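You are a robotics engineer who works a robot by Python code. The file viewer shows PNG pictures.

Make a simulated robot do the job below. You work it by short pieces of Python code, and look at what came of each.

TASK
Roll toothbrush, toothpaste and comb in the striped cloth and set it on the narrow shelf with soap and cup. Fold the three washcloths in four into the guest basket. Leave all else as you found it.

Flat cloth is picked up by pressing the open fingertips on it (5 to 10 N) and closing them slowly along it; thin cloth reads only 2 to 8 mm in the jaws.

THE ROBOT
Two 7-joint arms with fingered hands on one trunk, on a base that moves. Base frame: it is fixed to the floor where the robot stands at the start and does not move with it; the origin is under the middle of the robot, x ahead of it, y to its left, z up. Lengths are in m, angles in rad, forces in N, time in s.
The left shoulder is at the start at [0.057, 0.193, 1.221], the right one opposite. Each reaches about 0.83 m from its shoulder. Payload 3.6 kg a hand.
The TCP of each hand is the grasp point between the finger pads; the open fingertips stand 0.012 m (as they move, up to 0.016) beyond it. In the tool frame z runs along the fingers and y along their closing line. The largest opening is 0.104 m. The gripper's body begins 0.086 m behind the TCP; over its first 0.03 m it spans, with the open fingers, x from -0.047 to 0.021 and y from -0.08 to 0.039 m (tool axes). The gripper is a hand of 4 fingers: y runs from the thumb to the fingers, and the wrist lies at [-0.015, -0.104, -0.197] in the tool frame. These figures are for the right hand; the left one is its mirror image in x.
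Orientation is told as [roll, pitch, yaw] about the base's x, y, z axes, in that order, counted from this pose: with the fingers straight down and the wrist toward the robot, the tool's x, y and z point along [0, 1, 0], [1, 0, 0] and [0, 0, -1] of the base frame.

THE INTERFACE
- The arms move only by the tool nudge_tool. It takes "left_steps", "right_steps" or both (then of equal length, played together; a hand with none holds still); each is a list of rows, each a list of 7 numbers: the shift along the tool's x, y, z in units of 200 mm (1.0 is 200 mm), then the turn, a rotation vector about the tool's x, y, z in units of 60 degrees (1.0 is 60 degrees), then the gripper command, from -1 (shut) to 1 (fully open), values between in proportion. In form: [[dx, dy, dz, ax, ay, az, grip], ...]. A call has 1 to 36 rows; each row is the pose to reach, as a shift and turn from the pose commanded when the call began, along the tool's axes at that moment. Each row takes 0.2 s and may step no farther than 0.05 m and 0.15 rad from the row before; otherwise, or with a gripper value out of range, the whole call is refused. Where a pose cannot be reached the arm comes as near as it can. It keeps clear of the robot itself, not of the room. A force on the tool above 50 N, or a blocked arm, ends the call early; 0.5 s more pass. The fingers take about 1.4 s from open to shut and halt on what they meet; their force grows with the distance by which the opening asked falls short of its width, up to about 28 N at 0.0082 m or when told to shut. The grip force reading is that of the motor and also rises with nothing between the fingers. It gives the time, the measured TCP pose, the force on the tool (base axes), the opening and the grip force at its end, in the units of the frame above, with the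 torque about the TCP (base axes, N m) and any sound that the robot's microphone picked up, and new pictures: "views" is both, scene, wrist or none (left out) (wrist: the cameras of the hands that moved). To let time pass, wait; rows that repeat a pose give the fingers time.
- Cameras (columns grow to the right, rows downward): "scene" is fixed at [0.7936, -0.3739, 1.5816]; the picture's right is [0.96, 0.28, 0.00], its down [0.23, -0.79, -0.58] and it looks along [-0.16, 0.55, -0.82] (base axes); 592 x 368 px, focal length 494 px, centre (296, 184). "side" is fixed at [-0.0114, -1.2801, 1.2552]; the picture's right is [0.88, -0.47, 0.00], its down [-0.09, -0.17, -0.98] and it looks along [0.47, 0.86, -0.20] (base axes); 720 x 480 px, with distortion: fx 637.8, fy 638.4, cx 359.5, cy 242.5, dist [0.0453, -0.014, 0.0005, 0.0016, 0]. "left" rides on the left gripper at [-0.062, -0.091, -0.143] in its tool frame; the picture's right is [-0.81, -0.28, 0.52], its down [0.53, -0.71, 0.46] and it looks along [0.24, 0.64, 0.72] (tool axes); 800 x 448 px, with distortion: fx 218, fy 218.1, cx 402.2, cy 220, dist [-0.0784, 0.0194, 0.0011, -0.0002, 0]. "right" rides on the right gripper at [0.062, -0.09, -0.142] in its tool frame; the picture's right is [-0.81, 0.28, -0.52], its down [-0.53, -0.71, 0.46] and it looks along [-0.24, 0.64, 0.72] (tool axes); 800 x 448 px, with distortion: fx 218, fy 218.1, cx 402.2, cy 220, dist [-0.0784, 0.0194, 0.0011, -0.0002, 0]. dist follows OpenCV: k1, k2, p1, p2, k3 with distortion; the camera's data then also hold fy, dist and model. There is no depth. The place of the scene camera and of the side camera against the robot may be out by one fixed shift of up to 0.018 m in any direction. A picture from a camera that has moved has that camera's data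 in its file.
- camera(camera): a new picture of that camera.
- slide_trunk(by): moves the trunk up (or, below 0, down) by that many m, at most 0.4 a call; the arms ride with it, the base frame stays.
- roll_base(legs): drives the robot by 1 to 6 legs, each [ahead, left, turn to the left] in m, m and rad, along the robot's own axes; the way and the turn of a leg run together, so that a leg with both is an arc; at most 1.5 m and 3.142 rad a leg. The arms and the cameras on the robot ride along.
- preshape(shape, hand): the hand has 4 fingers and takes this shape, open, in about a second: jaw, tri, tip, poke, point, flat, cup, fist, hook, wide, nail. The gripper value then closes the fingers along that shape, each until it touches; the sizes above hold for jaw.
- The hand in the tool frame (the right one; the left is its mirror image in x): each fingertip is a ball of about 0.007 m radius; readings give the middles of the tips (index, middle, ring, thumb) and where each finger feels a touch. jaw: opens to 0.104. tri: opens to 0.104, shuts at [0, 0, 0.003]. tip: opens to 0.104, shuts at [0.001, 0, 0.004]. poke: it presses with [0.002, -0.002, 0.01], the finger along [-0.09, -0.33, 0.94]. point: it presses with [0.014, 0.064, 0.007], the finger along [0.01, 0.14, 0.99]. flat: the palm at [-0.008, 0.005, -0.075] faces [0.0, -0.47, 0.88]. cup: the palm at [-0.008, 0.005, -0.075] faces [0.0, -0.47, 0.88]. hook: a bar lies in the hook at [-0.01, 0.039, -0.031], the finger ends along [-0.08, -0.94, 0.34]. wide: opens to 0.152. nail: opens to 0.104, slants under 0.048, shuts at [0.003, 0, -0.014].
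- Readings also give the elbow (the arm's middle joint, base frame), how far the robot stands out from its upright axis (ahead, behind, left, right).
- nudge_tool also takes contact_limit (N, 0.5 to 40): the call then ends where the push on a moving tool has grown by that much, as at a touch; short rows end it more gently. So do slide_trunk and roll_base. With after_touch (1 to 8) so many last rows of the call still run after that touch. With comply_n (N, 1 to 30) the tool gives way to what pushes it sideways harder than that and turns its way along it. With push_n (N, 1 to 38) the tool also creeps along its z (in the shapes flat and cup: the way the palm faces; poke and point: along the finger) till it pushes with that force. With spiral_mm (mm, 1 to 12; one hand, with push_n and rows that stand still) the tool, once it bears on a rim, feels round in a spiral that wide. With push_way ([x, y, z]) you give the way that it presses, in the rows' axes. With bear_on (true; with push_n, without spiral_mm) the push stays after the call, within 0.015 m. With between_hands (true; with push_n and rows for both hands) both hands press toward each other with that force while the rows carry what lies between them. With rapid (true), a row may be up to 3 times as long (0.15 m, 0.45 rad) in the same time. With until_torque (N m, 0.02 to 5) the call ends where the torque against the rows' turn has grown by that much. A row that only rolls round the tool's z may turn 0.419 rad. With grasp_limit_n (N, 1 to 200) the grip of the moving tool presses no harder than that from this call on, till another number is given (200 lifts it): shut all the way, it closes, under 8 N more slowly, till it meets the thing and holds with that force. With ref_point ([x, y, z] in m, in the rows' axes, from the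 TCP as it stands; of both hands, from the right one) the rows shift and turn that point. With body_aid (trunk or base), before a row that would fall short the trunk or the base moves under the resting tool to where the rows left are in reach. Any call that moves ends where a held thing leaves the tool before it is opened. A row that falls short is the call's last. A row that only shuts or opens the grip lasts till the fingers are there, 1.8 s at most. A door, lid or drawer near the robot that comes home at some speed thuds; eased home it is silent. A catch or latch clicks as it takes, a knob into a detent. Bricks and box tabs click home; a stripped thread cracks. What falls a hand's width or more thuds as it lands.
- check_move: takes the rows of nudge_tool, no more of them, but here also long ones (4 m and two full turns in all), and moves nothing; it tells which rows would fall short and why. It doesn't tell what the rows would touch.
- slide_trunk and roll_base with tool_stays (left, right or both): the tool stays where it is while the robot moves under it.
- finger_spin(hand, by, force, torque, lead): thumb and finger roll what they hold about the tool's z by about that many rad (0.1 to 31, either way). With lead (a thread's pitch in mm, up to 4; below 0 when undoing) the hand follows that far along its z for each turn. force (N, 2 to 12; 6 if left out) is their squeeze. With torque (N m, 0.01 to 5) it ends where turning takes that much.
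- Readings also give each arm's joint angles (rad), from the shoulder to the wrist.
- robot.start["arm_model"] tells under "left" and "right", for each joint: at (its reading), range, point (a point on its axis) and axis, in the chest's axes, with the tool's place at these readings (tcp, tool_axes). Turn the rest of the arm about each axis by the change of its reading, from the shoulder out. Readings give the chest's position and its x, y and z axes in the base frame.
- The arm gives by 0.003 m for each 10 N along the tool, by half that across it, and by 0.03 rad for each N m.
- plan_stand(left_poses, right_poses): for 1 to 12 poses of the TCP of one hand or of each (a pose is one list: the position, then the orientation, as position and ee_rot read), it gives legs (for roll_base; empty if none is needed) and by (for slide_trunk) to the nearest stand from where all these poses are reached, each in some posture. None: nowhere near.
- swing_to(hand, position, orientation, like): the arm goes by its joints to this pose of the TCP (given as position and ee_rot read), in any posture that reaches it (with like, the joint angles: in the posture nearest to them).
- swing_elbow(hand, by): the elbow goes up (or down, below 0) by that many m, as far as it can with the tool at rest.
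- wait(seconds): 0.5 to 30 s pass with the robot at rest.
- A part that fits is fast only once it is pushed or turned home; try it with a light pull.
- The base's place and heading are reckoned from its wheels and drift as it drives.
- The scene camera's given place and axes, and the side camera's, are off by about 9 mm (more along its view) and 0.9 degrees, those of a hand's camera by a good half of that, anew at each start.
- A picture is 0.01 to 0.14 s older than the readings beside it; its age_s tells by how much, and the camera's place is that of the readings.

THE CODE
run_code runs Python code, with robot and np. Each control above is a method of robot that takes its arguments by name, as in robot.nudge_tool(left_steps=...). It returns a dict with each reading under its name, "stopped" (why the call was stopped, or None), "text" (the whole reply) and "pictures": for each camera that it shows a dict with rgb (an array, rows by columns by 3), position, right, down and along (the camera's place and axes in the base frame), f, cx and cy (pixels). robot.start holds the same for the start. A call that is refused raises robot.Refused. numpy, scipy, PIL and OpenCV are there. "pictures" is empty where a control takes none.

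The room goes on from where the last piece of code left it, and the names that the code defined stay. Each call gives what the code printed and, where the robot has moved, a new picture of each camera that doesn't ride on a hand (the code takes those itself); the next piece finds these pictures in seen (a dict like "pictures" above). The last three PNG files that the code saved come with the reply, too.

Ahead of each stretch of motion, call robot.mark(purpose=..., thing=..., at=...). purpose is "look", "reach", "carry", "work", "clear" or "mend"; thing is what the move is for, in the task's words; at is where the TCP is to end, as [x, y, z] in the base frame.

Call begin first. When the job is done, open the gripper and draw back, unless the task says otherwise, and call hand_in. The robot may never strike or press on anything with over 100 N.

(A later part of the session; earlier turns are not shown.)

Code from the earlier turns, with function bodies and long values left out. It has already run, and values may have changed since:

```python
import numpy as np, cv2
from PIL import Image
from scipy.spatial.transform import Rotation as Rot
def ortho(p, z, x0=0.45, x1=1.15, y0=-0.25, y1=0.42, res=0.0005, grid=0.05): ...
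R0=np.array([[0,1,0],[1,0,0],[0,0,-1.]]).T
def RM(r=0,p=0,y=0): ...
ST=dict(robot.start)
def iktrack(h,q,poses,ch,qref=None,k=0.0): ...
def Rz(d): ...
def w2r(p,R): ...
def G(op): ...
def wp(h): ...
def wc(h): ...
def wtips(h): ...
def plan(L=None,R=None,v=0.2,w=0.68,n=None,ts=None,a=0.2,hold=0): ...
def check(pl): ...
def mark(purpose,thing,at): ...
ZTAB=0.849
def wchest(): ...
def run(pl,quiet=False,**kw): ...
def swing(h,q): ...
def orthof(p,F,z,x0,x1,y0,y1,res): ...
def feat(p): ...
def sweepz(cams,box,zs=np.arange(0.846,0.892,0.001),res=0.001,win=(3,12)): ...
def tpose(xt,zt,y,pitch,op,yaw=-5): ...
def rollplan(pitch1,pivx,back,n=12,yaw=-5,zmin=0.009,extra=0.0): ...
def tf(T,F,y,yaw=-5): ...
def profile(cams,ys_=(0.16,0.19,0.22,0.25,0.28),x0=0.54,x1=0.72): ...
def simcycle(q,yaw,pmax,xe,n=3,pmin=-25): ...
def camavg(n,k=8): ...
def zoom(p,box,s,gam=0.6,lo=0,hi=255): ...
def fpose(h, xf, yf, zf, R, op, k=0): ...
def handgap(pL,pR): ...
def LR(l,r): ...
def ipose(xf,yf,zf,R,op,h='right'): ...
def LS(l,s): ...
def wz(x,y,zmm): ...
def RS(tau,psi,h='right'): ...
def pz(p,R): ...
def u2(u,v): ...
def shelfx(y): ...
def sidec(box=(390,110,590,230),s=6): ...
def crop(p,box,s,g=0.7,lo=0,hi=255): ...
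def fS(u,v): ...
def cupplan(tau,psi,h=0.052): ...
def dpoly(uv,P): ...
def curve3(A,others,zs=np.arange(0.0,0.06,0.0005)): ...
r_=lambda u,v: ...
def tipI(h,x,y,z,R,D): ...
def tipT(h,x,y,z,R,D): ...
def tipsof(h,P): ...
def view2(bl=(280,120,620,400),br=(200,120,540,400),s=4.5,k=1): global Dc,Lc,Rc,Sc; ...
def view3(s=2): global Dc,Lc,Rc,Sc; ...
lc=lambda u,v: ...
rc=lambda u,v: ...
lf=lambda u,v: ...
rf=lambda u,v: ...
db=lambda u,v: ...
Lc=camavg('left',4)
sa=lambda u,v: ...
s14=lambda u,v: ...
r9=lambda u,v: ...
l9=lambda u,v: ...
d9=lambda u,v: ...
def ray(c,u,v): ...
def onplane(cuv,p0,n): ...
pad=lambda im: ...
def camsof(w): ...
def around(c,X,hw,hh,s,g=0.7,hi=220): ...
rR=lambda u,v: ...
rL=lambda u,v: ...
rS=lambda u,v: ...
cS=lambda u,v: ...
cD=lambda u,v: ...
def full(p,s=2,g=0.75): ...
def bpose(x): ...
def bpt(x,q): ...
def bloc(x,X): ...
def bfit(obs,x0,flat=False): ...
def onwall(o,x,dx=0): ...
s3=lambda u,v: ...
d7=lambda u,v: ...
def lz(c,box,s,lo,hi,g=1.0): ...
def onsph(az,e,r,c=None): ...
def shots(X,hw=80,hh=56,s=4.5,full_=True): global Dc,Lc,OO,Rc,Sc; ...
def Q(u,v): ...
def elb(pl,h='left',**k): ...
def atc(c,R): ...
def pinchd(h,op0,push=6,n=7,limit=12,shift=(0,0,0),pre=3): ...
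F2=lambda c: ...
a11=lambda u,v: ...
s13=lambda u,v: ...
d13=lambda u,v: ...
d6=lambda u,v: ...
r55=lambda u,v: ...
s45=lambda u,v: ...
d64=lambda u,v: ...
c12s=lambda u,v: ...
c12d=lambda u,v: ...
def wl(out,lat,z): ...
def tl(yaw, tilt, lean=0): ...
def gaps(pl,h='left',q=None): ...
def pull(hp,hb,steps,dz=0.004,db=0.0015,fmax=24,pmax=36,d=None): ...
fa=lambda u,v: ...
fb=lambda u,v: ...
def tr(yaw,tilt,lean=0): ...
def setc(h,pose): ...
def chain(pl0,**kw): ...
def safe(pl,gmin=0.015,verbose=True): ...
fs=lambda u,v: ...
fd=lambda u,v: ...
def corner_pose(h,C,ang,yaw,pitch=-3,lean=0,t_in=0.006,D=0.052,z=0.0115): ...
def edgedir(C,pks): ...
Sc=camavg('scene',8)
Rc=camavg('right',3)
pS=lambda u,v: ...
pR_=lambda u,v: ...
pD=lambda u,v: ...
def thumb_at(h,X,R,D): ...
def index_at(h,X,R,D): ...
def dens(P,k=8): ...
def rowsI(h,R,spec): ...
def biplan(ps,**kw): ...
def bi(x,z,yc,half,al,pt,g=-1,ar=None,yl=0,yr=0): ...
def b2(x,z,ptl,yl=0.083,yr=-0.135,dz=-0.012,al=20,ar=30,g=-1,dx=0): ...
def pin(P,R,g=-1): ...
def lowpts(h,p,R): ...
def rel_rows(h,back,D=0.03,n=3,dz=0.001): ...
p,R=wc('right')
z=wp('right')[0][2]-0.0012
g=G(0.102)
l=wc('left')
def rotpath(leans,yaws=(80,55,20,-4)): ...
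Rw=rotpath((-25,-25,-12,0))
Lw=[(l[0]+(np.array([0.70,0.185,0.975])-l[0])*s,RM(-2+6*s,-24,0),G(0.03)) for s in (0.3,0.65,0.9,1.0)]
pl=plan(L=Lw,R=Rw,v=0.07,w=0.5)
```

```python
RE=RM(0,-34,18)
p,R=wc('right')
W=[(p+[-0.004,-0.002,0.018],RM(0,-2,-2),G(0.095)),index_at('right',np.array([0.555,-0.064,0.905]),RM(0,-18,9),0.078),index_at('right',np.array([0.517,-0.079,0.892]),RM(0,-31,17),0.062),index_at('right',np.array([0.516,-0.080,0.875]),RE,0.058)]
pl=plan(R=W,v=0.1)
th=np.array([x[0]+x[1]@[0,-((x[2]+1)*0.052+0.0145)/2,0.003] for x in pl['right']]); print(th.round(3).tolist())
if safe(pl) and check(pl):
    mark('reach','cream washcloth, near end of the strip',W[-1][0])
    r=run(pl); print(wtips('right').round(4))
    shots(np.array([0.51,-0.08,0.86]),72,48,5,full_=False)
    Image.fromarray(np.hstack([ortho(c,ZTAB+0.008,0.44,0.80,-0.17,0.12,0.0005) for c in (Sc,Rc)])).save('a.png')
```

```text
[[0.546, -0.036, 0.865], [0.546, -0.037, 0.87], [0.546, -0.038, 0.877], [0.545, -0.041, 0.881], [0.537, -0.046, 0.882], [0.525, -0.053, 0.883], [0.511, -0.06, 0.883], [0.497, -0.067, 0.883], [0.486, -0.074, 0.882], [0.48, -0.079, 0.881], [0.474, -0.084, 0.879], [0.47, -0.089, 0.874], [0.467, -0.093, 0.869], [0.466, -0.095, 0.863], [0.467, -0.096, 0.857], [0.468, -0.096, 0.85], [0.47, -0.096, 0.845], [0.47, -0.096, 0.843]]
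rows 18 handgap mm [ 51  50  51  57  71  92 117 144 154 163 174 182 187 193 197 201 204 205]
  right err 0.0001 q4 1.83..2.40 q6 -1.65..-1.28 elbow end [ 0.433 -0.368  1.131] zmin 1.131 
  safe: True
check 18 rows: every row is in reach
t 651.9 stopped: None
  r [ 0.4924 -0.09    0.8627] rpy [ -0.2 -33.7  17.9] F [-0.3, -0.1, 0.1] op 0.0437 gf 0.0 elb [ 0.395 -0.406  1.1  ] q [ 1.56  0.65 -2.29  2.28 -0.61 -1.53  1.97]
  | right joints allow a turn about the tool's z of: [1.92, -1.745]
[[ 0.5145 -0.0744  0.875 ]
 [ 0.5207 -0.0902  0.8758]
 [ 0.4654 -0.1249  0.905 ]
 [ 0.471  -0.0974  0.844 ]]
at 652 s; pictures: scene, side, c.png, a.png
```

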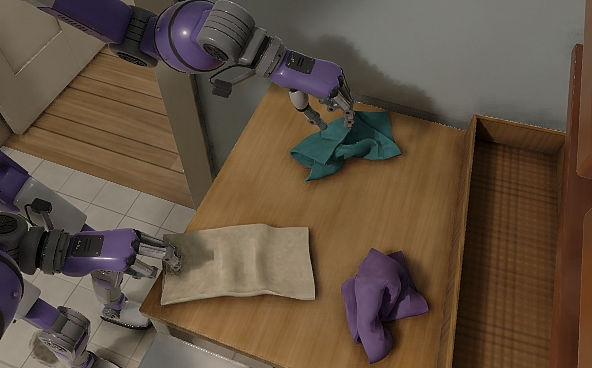

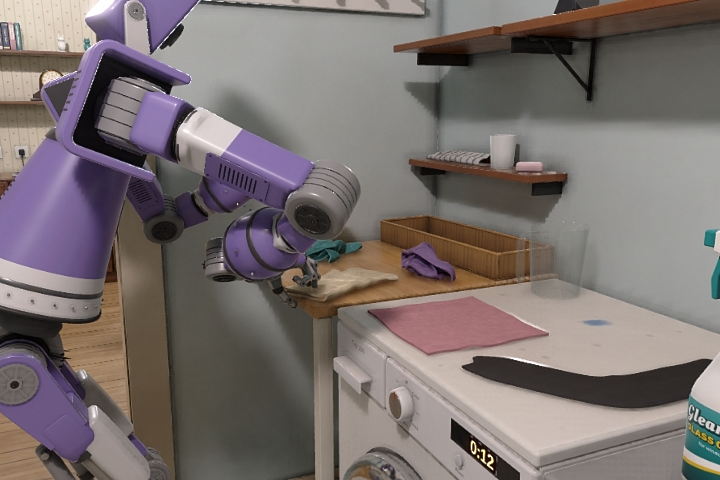

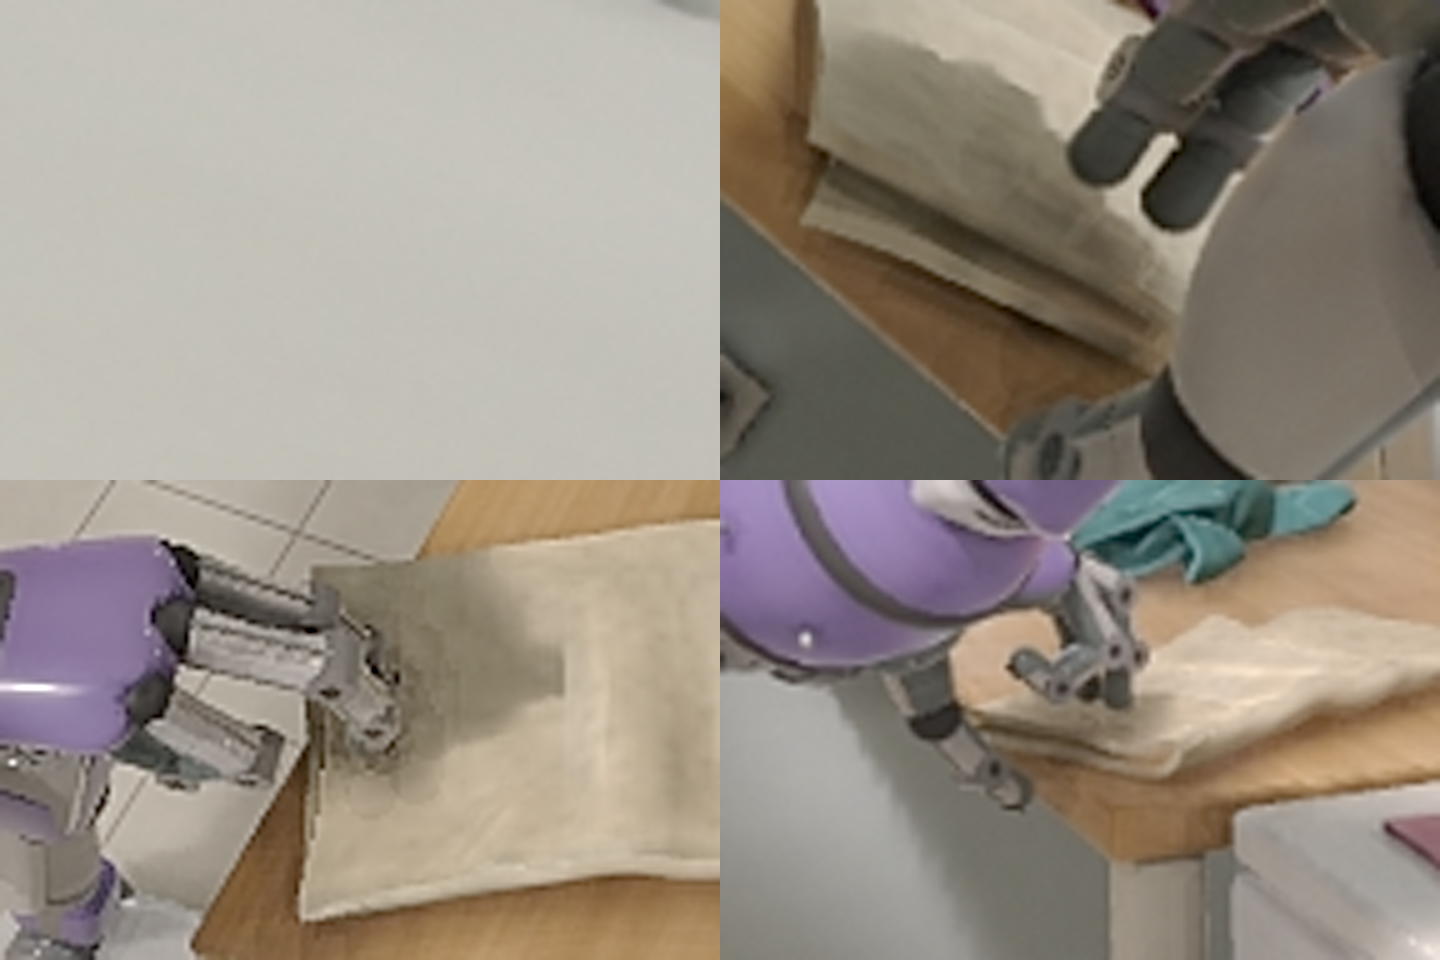

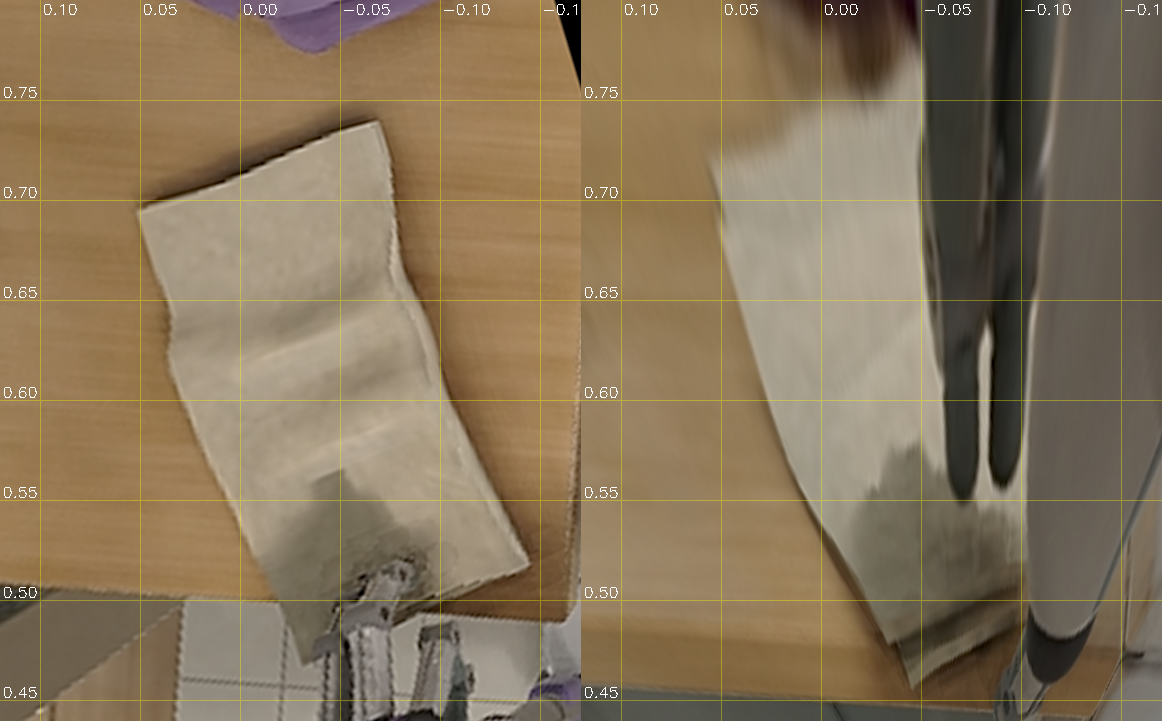

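```python
def edge_rows(h,R,X0,X1,zc,D0,Dc,up=0.003,n1=3,n2=5,zs=None):
    X0=np.array(X0,float); X1=np.array(X1,float)
    spec=[((*X0,zc+0.006),D0),((*X0,zc+0.001),D0),((*X0,zc-0.0018),D0)] if zs is None else [((*X0,z_),D0) for z_ in zs]
    m=n1+n2
    for i in range(1,m+1):
        s=min(1,i/(n1+2)); s=s*s*(3-2*s)*0.5+s*0.5
        t=max(0,(i-n1+1)/(n2+1)); D=D0+(Dc-D0)*t
        spec.append(((*(X0+(X1-X0)*s),zc-0.0018+(up+0.0018)*max(0,(i-m+3)/3)),D))
    rows=rowsI(h,R,spec); p,R_,g=rows[-1]
    return rows+[(p,R_,-1)]*2
RE=RM(0,-36,20)
rows=edge_rows('right',RE,(0.521,-0.073),(0.495,-0.083),0.8635,0.056,0.020)
th=np.array([x[0]+x[1]@[0,-((x[2]+1)*0.052+0.0145)/2,0.003] for x in rows]); print(th.round(3).tolist())
pl={'right':rows}
if check(pl):
    mark('reach','cream washcloth, near end of the strip',rows[-1][0])
    r=run(pl,grasp_limit_n=15); print(wtips('right').round(4))
    shots(np.array([0.50,-0.08,0.86]),72,48,5,full_=False)
    Image.fromarray(np.hstack([ortho(c,ZTAB+0.008,0.44,0.80,-0.17,0.12,0.0005) for c in (Sc,Lc)])).save('a.png')
```

```text
[[0.478, -0.09, 0.837], [0.478, -0.09, 0.832], [0.478, -0.09, 0.83], [0.474, -0.091, 0.83], [0.469, -0.094, 0.83], [0.467, -0.094, 0.833], [0.465, -0.095, 0.837], [0.466, -0.095, 0.84], [0.471, -0.093, 0.845], [0.475, -0.092, 0.85], [0.48, -0.09, 0.856], [0.482, -0.089, 0.857], [0.482, -0.089, 0.857]]
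check 13 rows: every row is in reach
t 655.3 stopped: None
  r [ 0.4861 -0.0877  0.866 ] rpy [ -0.3 -35.8  20. ] F [-0.2, 0.9, 1.1] op 0.0061 gf 15.1 elb [ 0.367 -0.425  1.078] q [ 1.42  0.74 -2.16  2.29 -0.73 -1.44  1.87]
  | left_mean force: [-0.25, 0.71, 0.31]
  | right_mean force: [0.24, -0.01, 0.91]
  | right joints allow a turn about the tool's z of: [2.094, -1.745]
[[ 0.4926 -0.0768  0.8675]
 [ 0.4977 -0.0929  0.869 ]
 [ 0.4557 -0.125   0.9134]
 [ 0.4807 -0.0891  0.8596]]
at 655 s; pictures: scene, side, c.png, a.png
```

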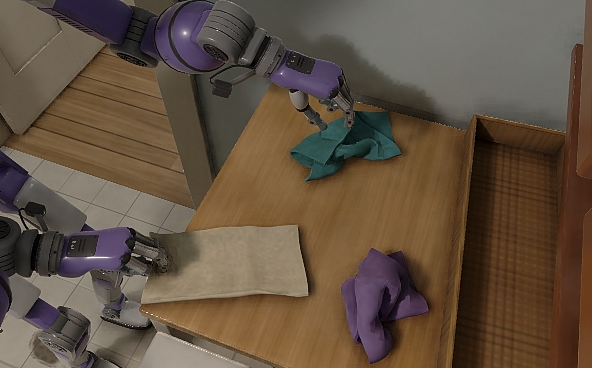

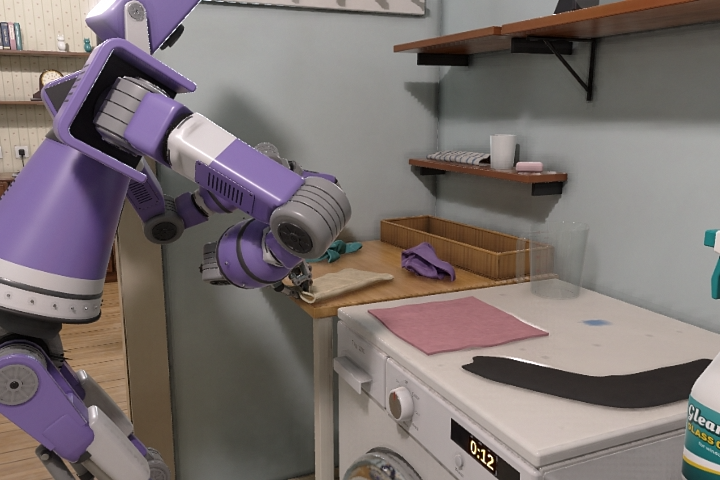

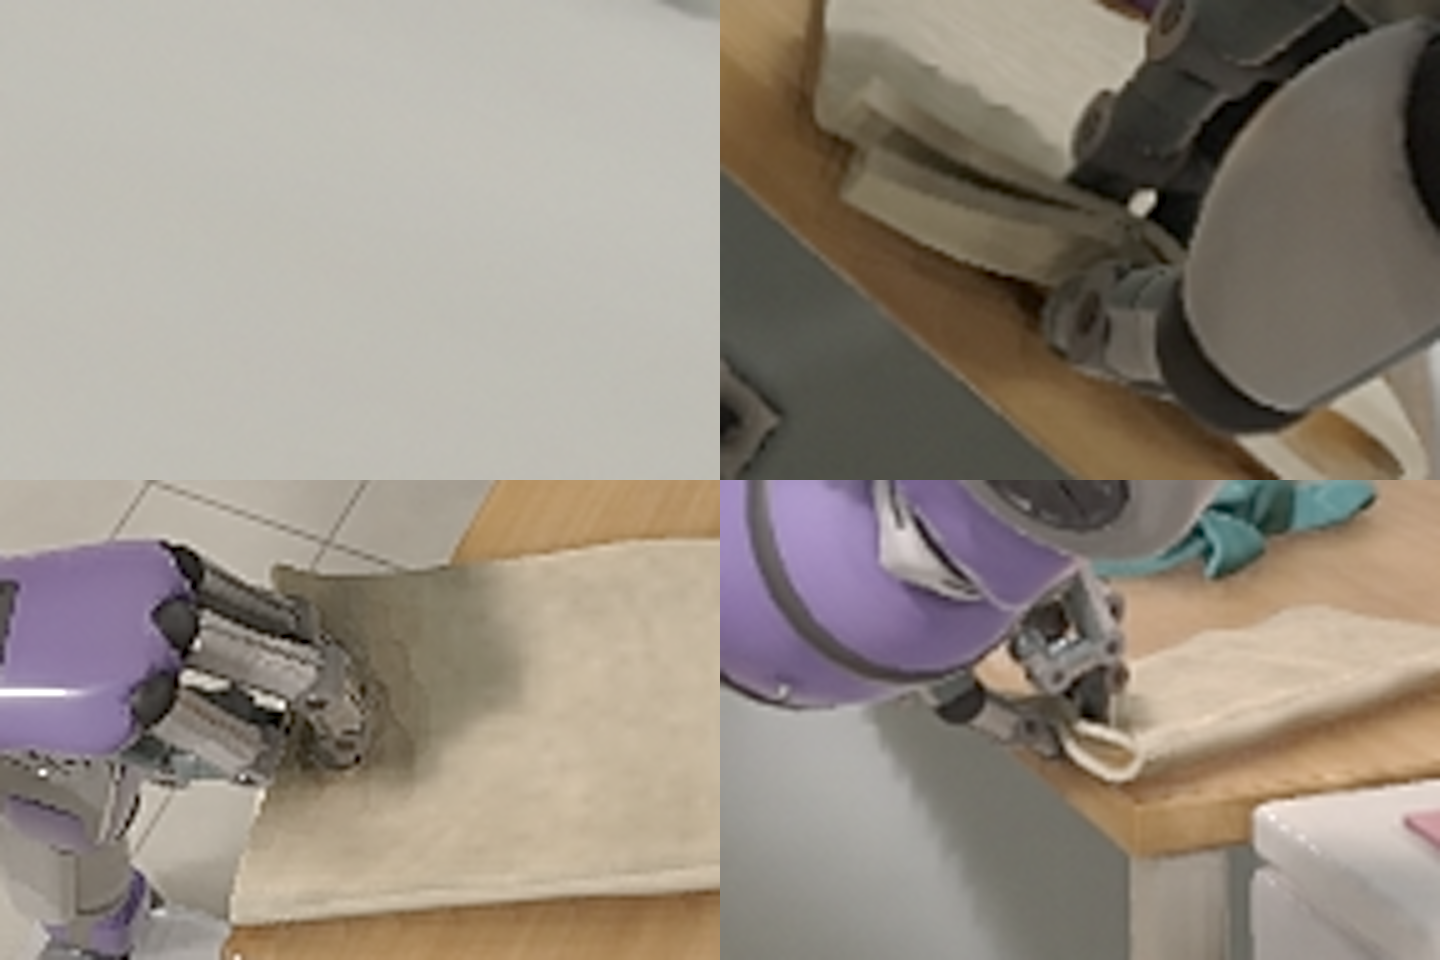

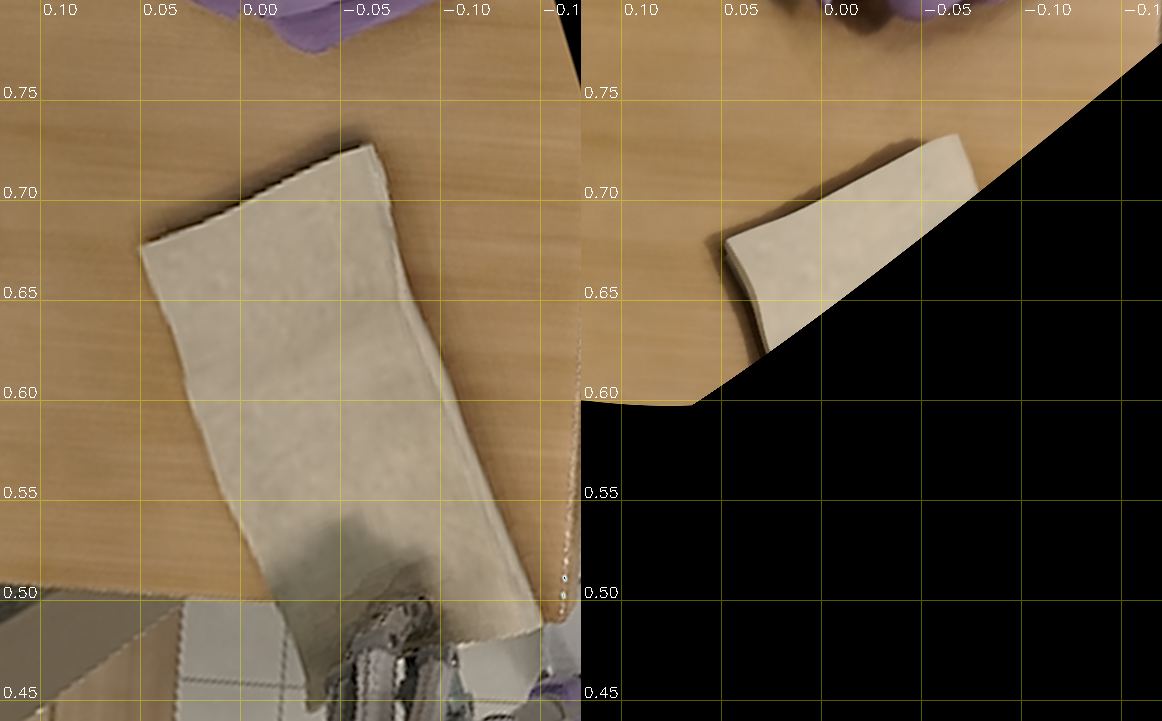

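```python
def foldW(Cr,ang,spec,yaw=None,roll=0):
    d=np.array([np.cos(np.radians(ang)),np.sin(np.radians(ang)),0]); yaw=ang if yaw is None else yaw
    return [pin(np.r_[Cr,0.856]+d*s+[0,0,h],RM(roll,pt,yaw)) for s,h,pt in spec]
Cr=np.array([0.586,-0.051])
W=foldW(Cr,21,[(-0.092,0.042,-33),(-0.050,0.082,-22),(0.005,0.096,-8),(0.052,0.080,6)])
pl=plan(R=W,v=0.09)
pl2=chain(pl,R=foldW(Cr,21,[(0.082,0.052,15),(0.096,0.026,22)]))
if safe(pl2) and check(pl2):
    mark('work','cream washcloth: second fold',pl2['right'][-1][0])
    r=run(pl)
    shots(np.array([0.64,-0.03,0.89]),90,60,4,full_=False)
    Image.fromarray(np.hstack([ortho(c,ZTAB+0.008,0.50,0.80,-0.17,0.12,0.0005) for c in (Sc,Lc)])).save('a.png')
```

```text
rows 20 handgap mm [202 198 191 181 172 160 150 142 135 125 117 109  93  78  68  63  61  48
  43  47]
  right err 0.0002 q4 1.06..2.44 q6 -1.43..-1.00 elbow end [ 0.475 -0.245  1.189] zmin 1.082 
  safe: True
check 20 rows: every row is in reach
t 659.0 stopped: None
  r [ 0.6357 -0.0318  0.9397] rpy [-0.2  6.1 20.6] F [0.4, 0.0, -0.6] op 0.004 gf 14.8 elb [ 0.461 -0.333  1.224] q [ 2.    0.42 -1.85  1.71  1.05 -1.03  1.14]
  | right joints allow a turn about the tool's z of: [2.094, -1.92]
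at 659 s; pictures: scene, side, c.png, a.png
```

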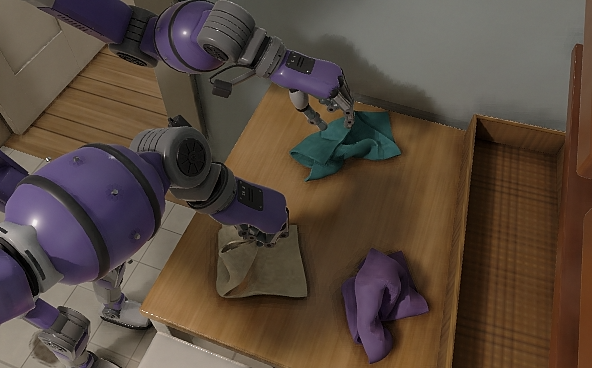

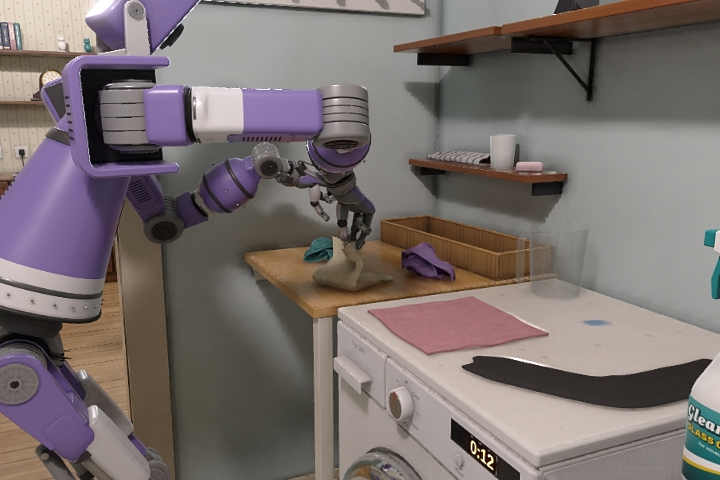

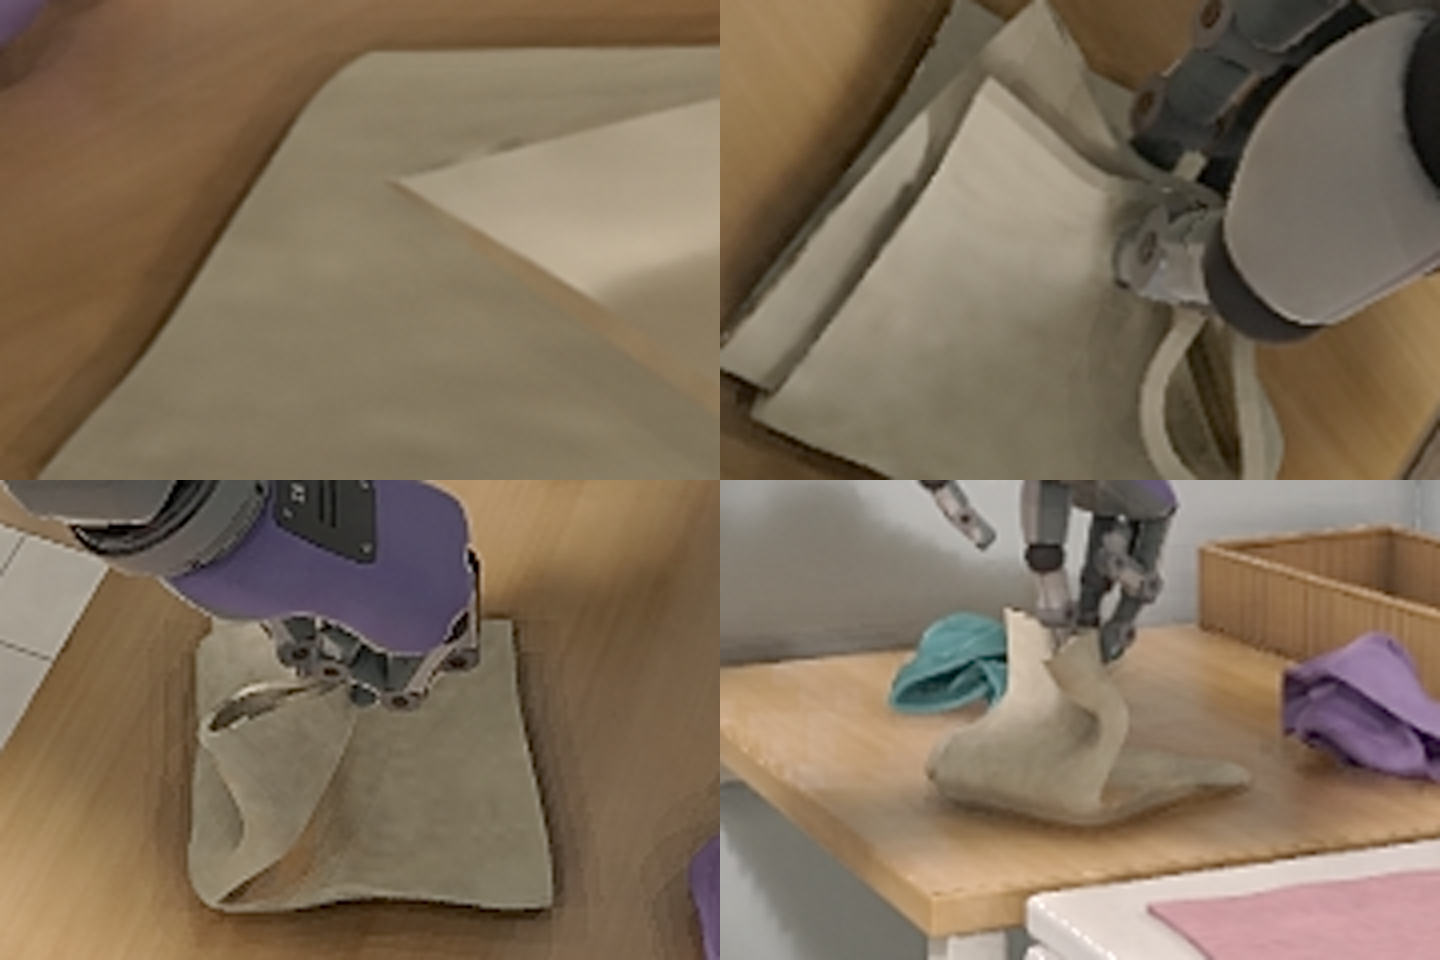

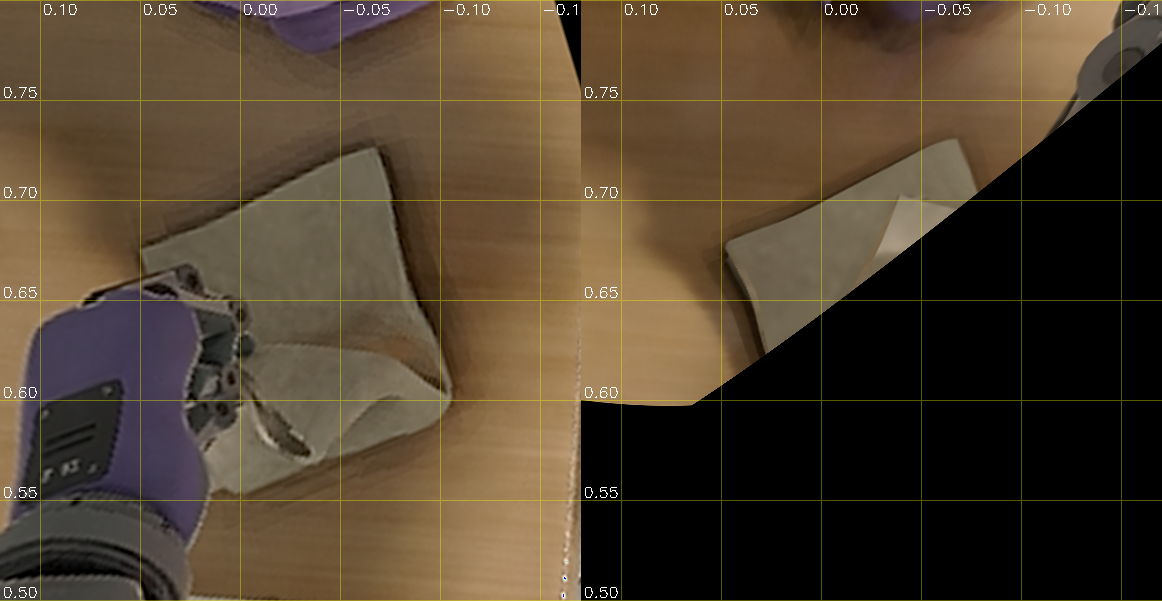

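```python
W=foldW(Cr,21,[(0.084,0.054,16),(0.099,0.028,26)])
pl=plan(R=W,v=0.07)
if safe(pl) and check(pl):
    r=run(pl); print(wtips('right').round(4))
    shots(np.array([0.66,-0.03,0.87]),72,48,5,full_=False)
    Image.fromarray(np.hstack([ortho(c,ZTAB+0.012,0.50,0.80,-0.17,0.12,0.0005) for c in (Sc,Lc)])).save('a.png')
```

```text
rows 8 handgap mm [57 50 45 43 44 47 51 52]
  right err 0.0000 q4 0.91..1.68 q6 -1.15..-1.02 elbow end [ 0.475 -0.224  1.182] zmin 1.182 
  safe: True
check 8 rows: every row is in reach
t 661.3 stopped: None
  r [ 0.6795 -0.0164  0.8881] rpy [ 0.  26.2 20.7] F [0.5, -0.6, 0.1] op 0.0024 gf 15.3 elb [ 0.472 -0.222  1.176] q [ 1.84  0.06 -1.77  0.9   1.5  -1.17  0.52]
  | right joints allow a turn about the tool's z of: [0.873, -0.698]
[[ 0.6801 -0.0071  0.8828]
 [ 0.686  -0.0235  0.8827]
 [ 0.7121 -0.0311  0.9484]
 [ 0.6684 -0.0196  0.8909]]
at 661 s; pictures: scene, side, c.png, a.png
```

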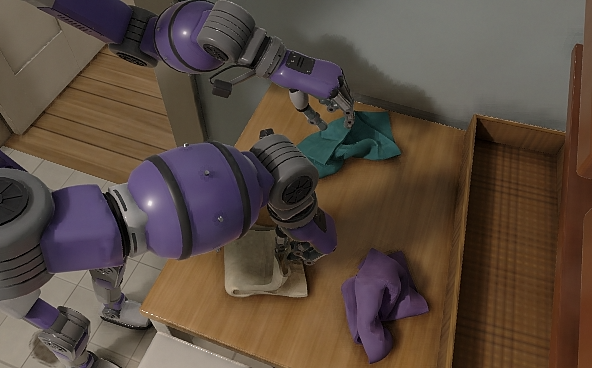

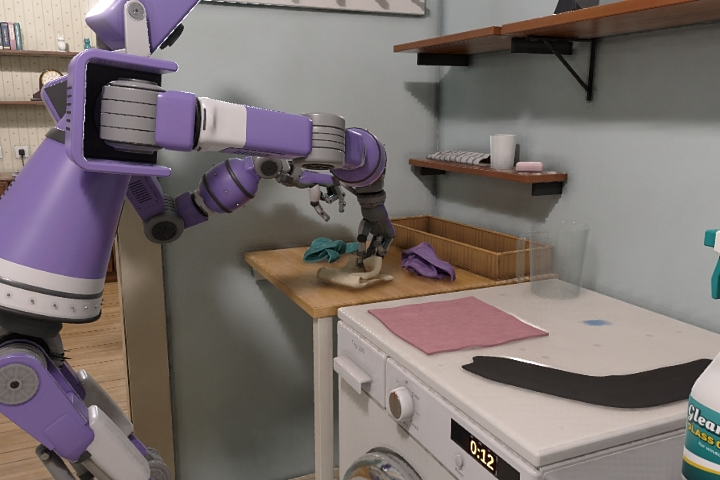

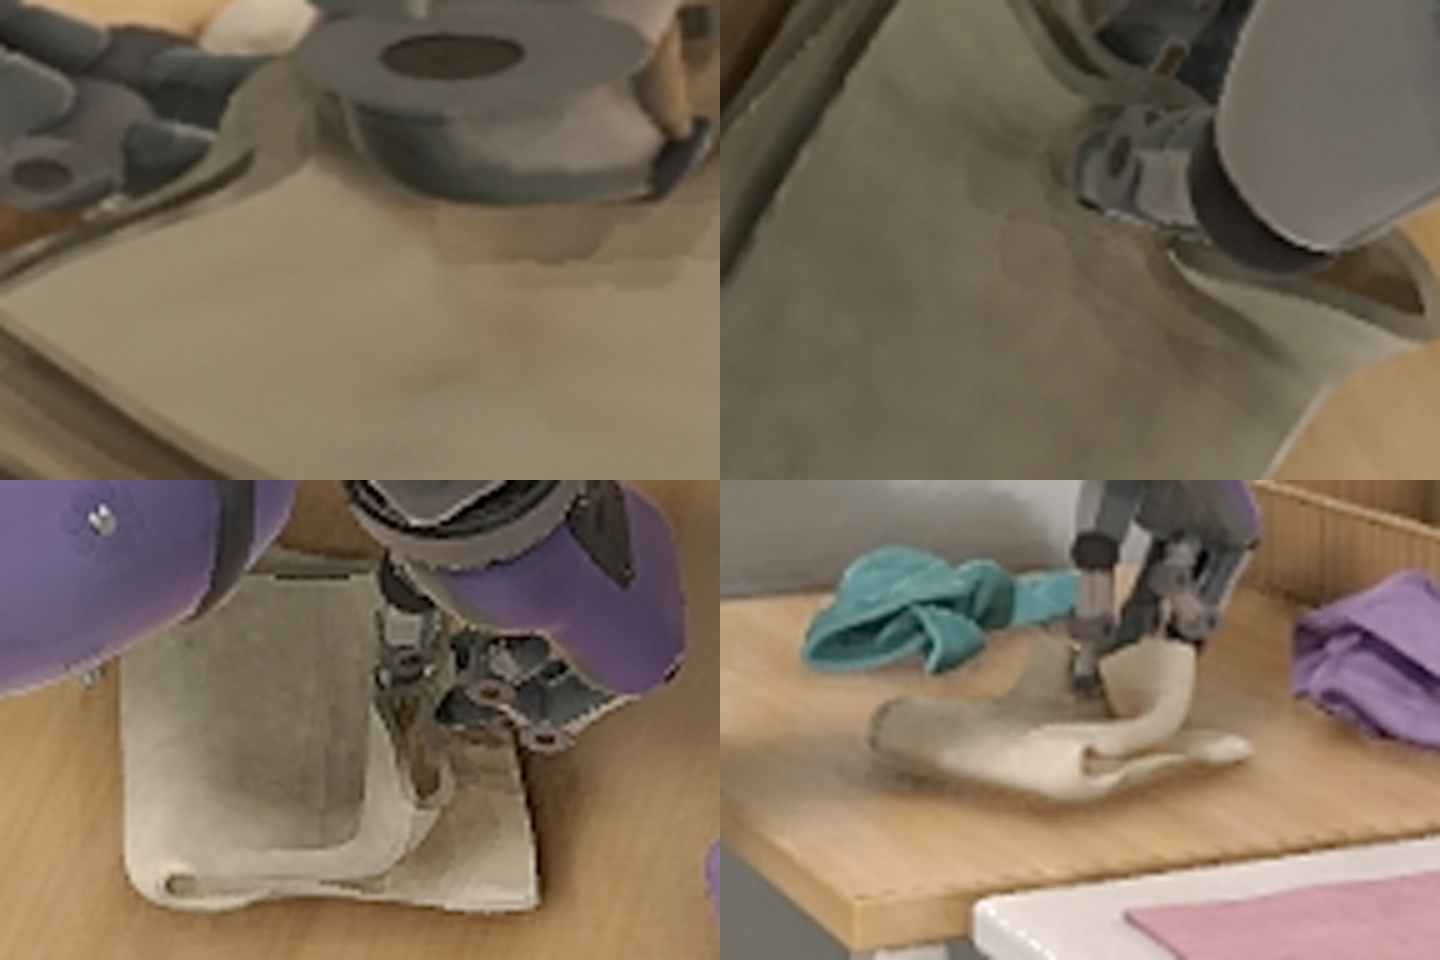

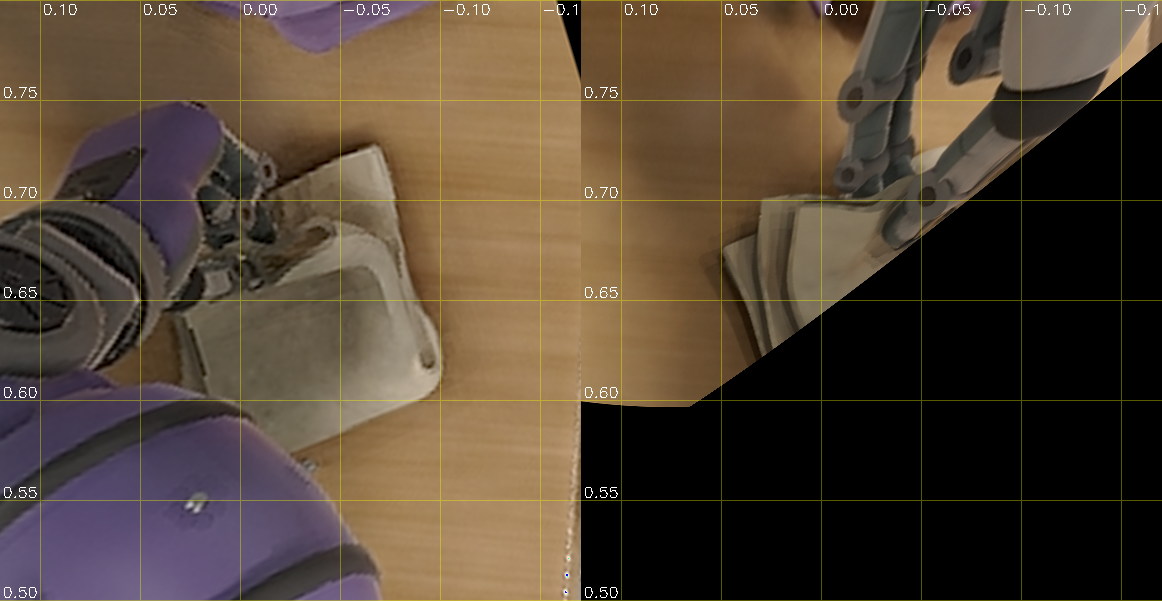

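```python
p,R=wc('right'); T=p+R@np.array([0,-0.009,0.003]); d=np.array([np.cos(np.radians(15)),np.sin(np.radians(15)),0])
rows=[thumb_at('right',T+d*s+[0,0,h],RM(0,pt,21),D) for s,h,pt,D in [(0.0,0.0,25,0.028),(0.002,0.0,23,0.040),(0.007,0.0,20,0.050),(0.014,0.0,16,0.056),(0.021,0.004,12,0.058),(0.024,0.015,8,0.058)]]
pl=chain({'right':rows},R=[(rows[-1][0]+[-0.01,-0.005,0.035],RM(0,0,21),G(0.04)),(np.array([0.65,-0.035,0.945]),RM(0,-8,21),G(0.035))],v=0.13,a=0.15)
if safe(pl) and check(pl):
    mark('clear','cream washcloth',pl['right'][-1][0])
    r=run(pl); print(wtips('right').round(4))
    shots(np.array([0.65,-0.03,0.87]),72,48,5,full_=False)
    Image.fromarray(np.hstack([ortho(c,ZTAB+0.018,0.50,0.80,-0.17,0.12,0.0005) for c in (Sc,Rc)])).save('a.png')
```

```text
rows 12 handgap mm [54 55 56 57 56 52 50 48 48 53 66 77]
  right err 0.0002 q4 0.91..1.86 q6 -1.14..-0.87 elbow end [ 0.451 -0.36   1.212] zmin 1.176 
  safe: True
check 12 rows: every row is in reach
t 664.1 stopped: None
  r [ 0.6516 -0.0343  0.9448] rpy [ 0.1 -8.  20.6] F [-0.9, 0.6, -0.4] op 0.0339 gf 0.1 elb [ 0.452 -0.354  1.216] q [ 1.99  0.49 -1.9   1.85  0.67 -0.96  1.41]
  | right joints allow a turn about the tool's z of: [2.443, -0.524]
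[[ 0.6725 -0.0174  0.9446]
 [ 0.6783 -0.0337  0.945 ]
 [ 0.647  -0.0634  0.9983]
 [ 0.6289 -0.0431  0.9382]]
at 664 s; pictures: scene, side, c.png, a.png
```

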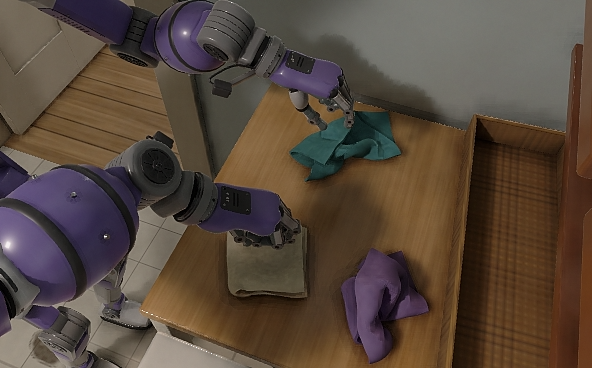

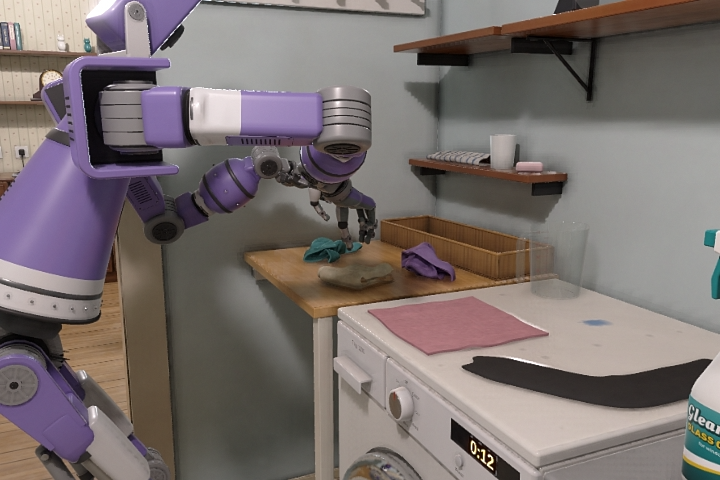

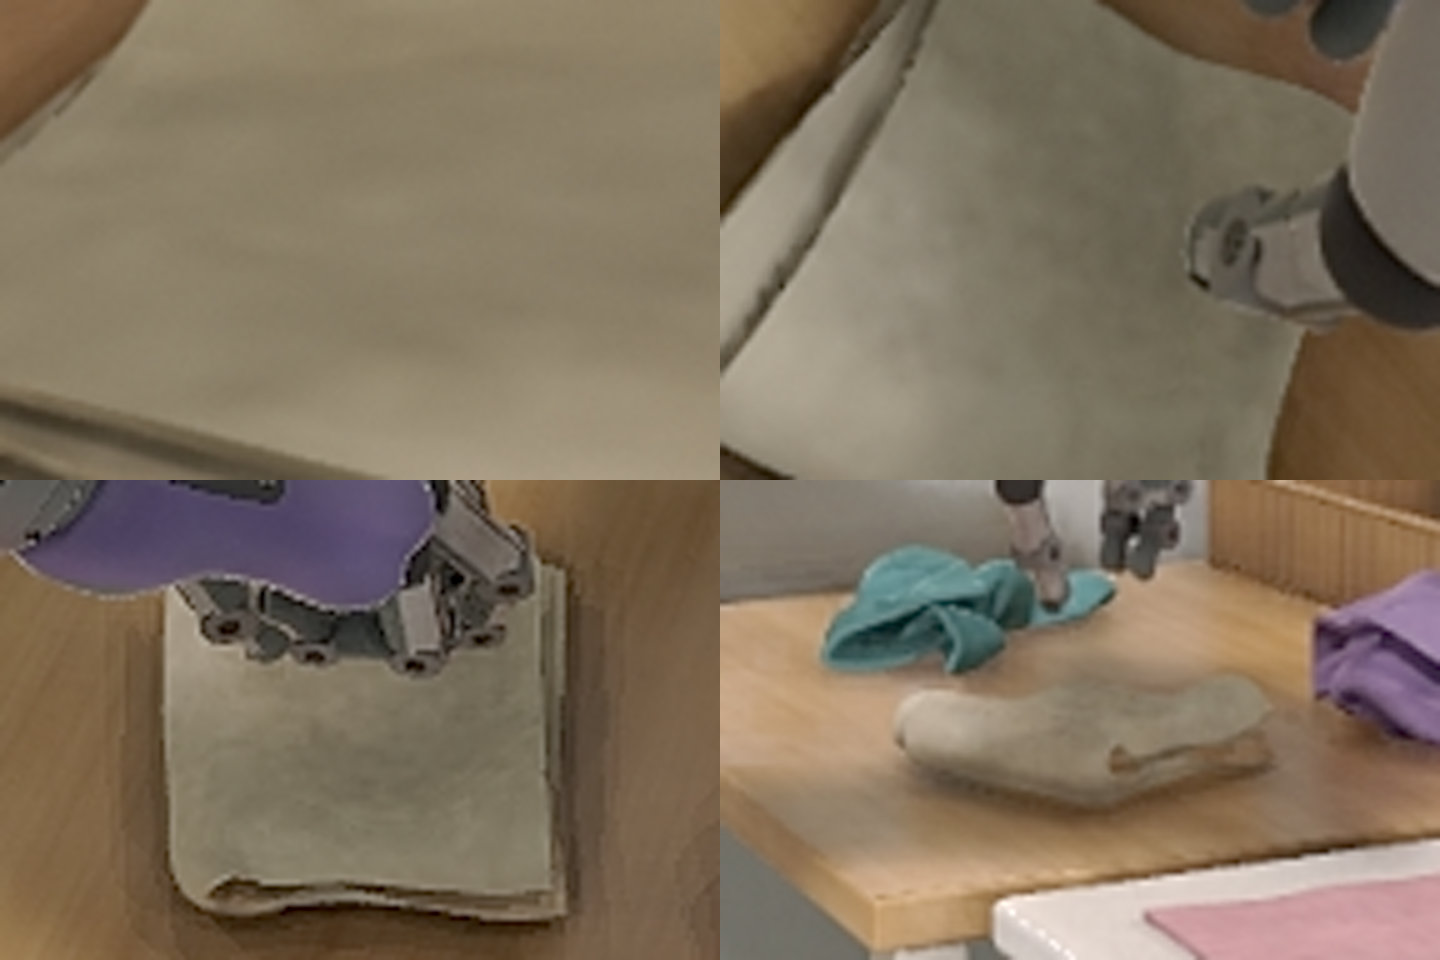

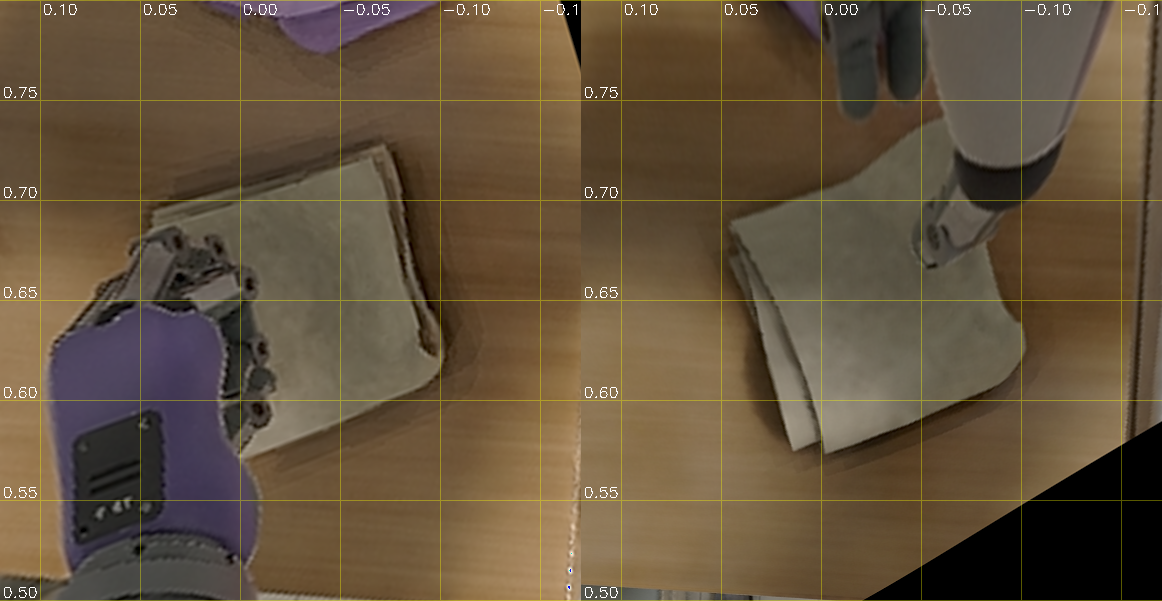

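```python
print(wchest())
print([k for k in ST.keys()])
def pose6(p,R):
    pr,Rr=w2r(p,R); return [float(x) for x in np.r_[pr,Rot.from_matrix(Rr@R0.T).as_euler('xyz')]]
for pt in (0,-15,-30):
    rr=robot.plan_stand(right_poses=[pose6(np.array([1.0,-0.083,0.895]),RM(0,pt,1))]); print(pt,rr['text'])
print({k:ST[k] for k in ST if 'stand' in k or 'chest' in k or 'trunk' in k})
```

```text
(array([ 0.14519875, -0.04309688,  1.2287    ]), array([[ 0.91977561, -0.0076739 ,  0.3922898 ],
       [ 0.00705094,  0.99997344,  0.00296895],
       [-0.3923    ,  0.        ,  0.9198    ]]))
['stopped', 'text', 'clock', 'left_position', 'left_ee_rot', 'left_ft_force', 'left_wrist_torque', 'left_opening', 'left_grasp_force', 'left_shape', 'left_fingertips', 'left_joint angles', 'left_elbow', 'right_position', 'right_ee_rot', 'right_ft_force', 'right_wrist_torque', 'right_opening', 'right_grasp_force', 'right_shape', 'right_fingertips', 'right_joint angles', 'right_elbow', 'trunk travel left (down, up)', 'robot x, y, heading', 'stands out', 'chest position', 'chest axes', 'pictures', 'arm_model', 'stops so far', 'stopped in leg 1', "left joints allow a turn about the tool's z of", "right joints allow a turn about the tool's z of", 'left_mean force', 'right_mean force', 'left_touch', 'stopped in row 5 (left hand)', 'stopped in row 2 (left hand)', 'stopped in row 8 (right hand)', 'right_touch', 'stopped in row 1 (right hand)', 'stopped in row 3 (right hand)', 'left_still pressing with', 'stopped in row 10 (right hand)', 'stopped in row 4 (right hand)', 'stopped in row 13 (left hand)', 'stopped in row 18 (left hand)', 'stopped in row 12 (left hand)', 'stopped in row 7 (left hand)', 'the left forearm leant on something, up to 12 N', 'stopped in row 10 (left hand)', 'stopped in row 16 (right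 hand)', 'stopped in row 6 (left hand)', 'stopped in row 6 (right hand)']
0 legs: [[0.075, 0.0, 0.0], [0.0, 0.0, 1.047]]
by: -0.1
-15 legs: [[0.075, 0.0, 0.0], [0.0, 0.0, 0.524]]
by: -0.3
-30 legs: [[0.075, 0.0, 0.0], [0.0, 0.0, 0.262]]
by: -0.3
{'trunk travel left (down, up)': [-0.452, 0.084], 'stands out': [0.629, 0.26, 0.405, 0.383], 'chest position': [0.1435, -0.0456, 1.2287], 'chest axes': [[0.9198, 0.0022, -0.3923], [-0.0024, 1.0, 0.0], [0.3923, 0.0009, 0.9198]]}
at 664 s; pictures: scene, side
```

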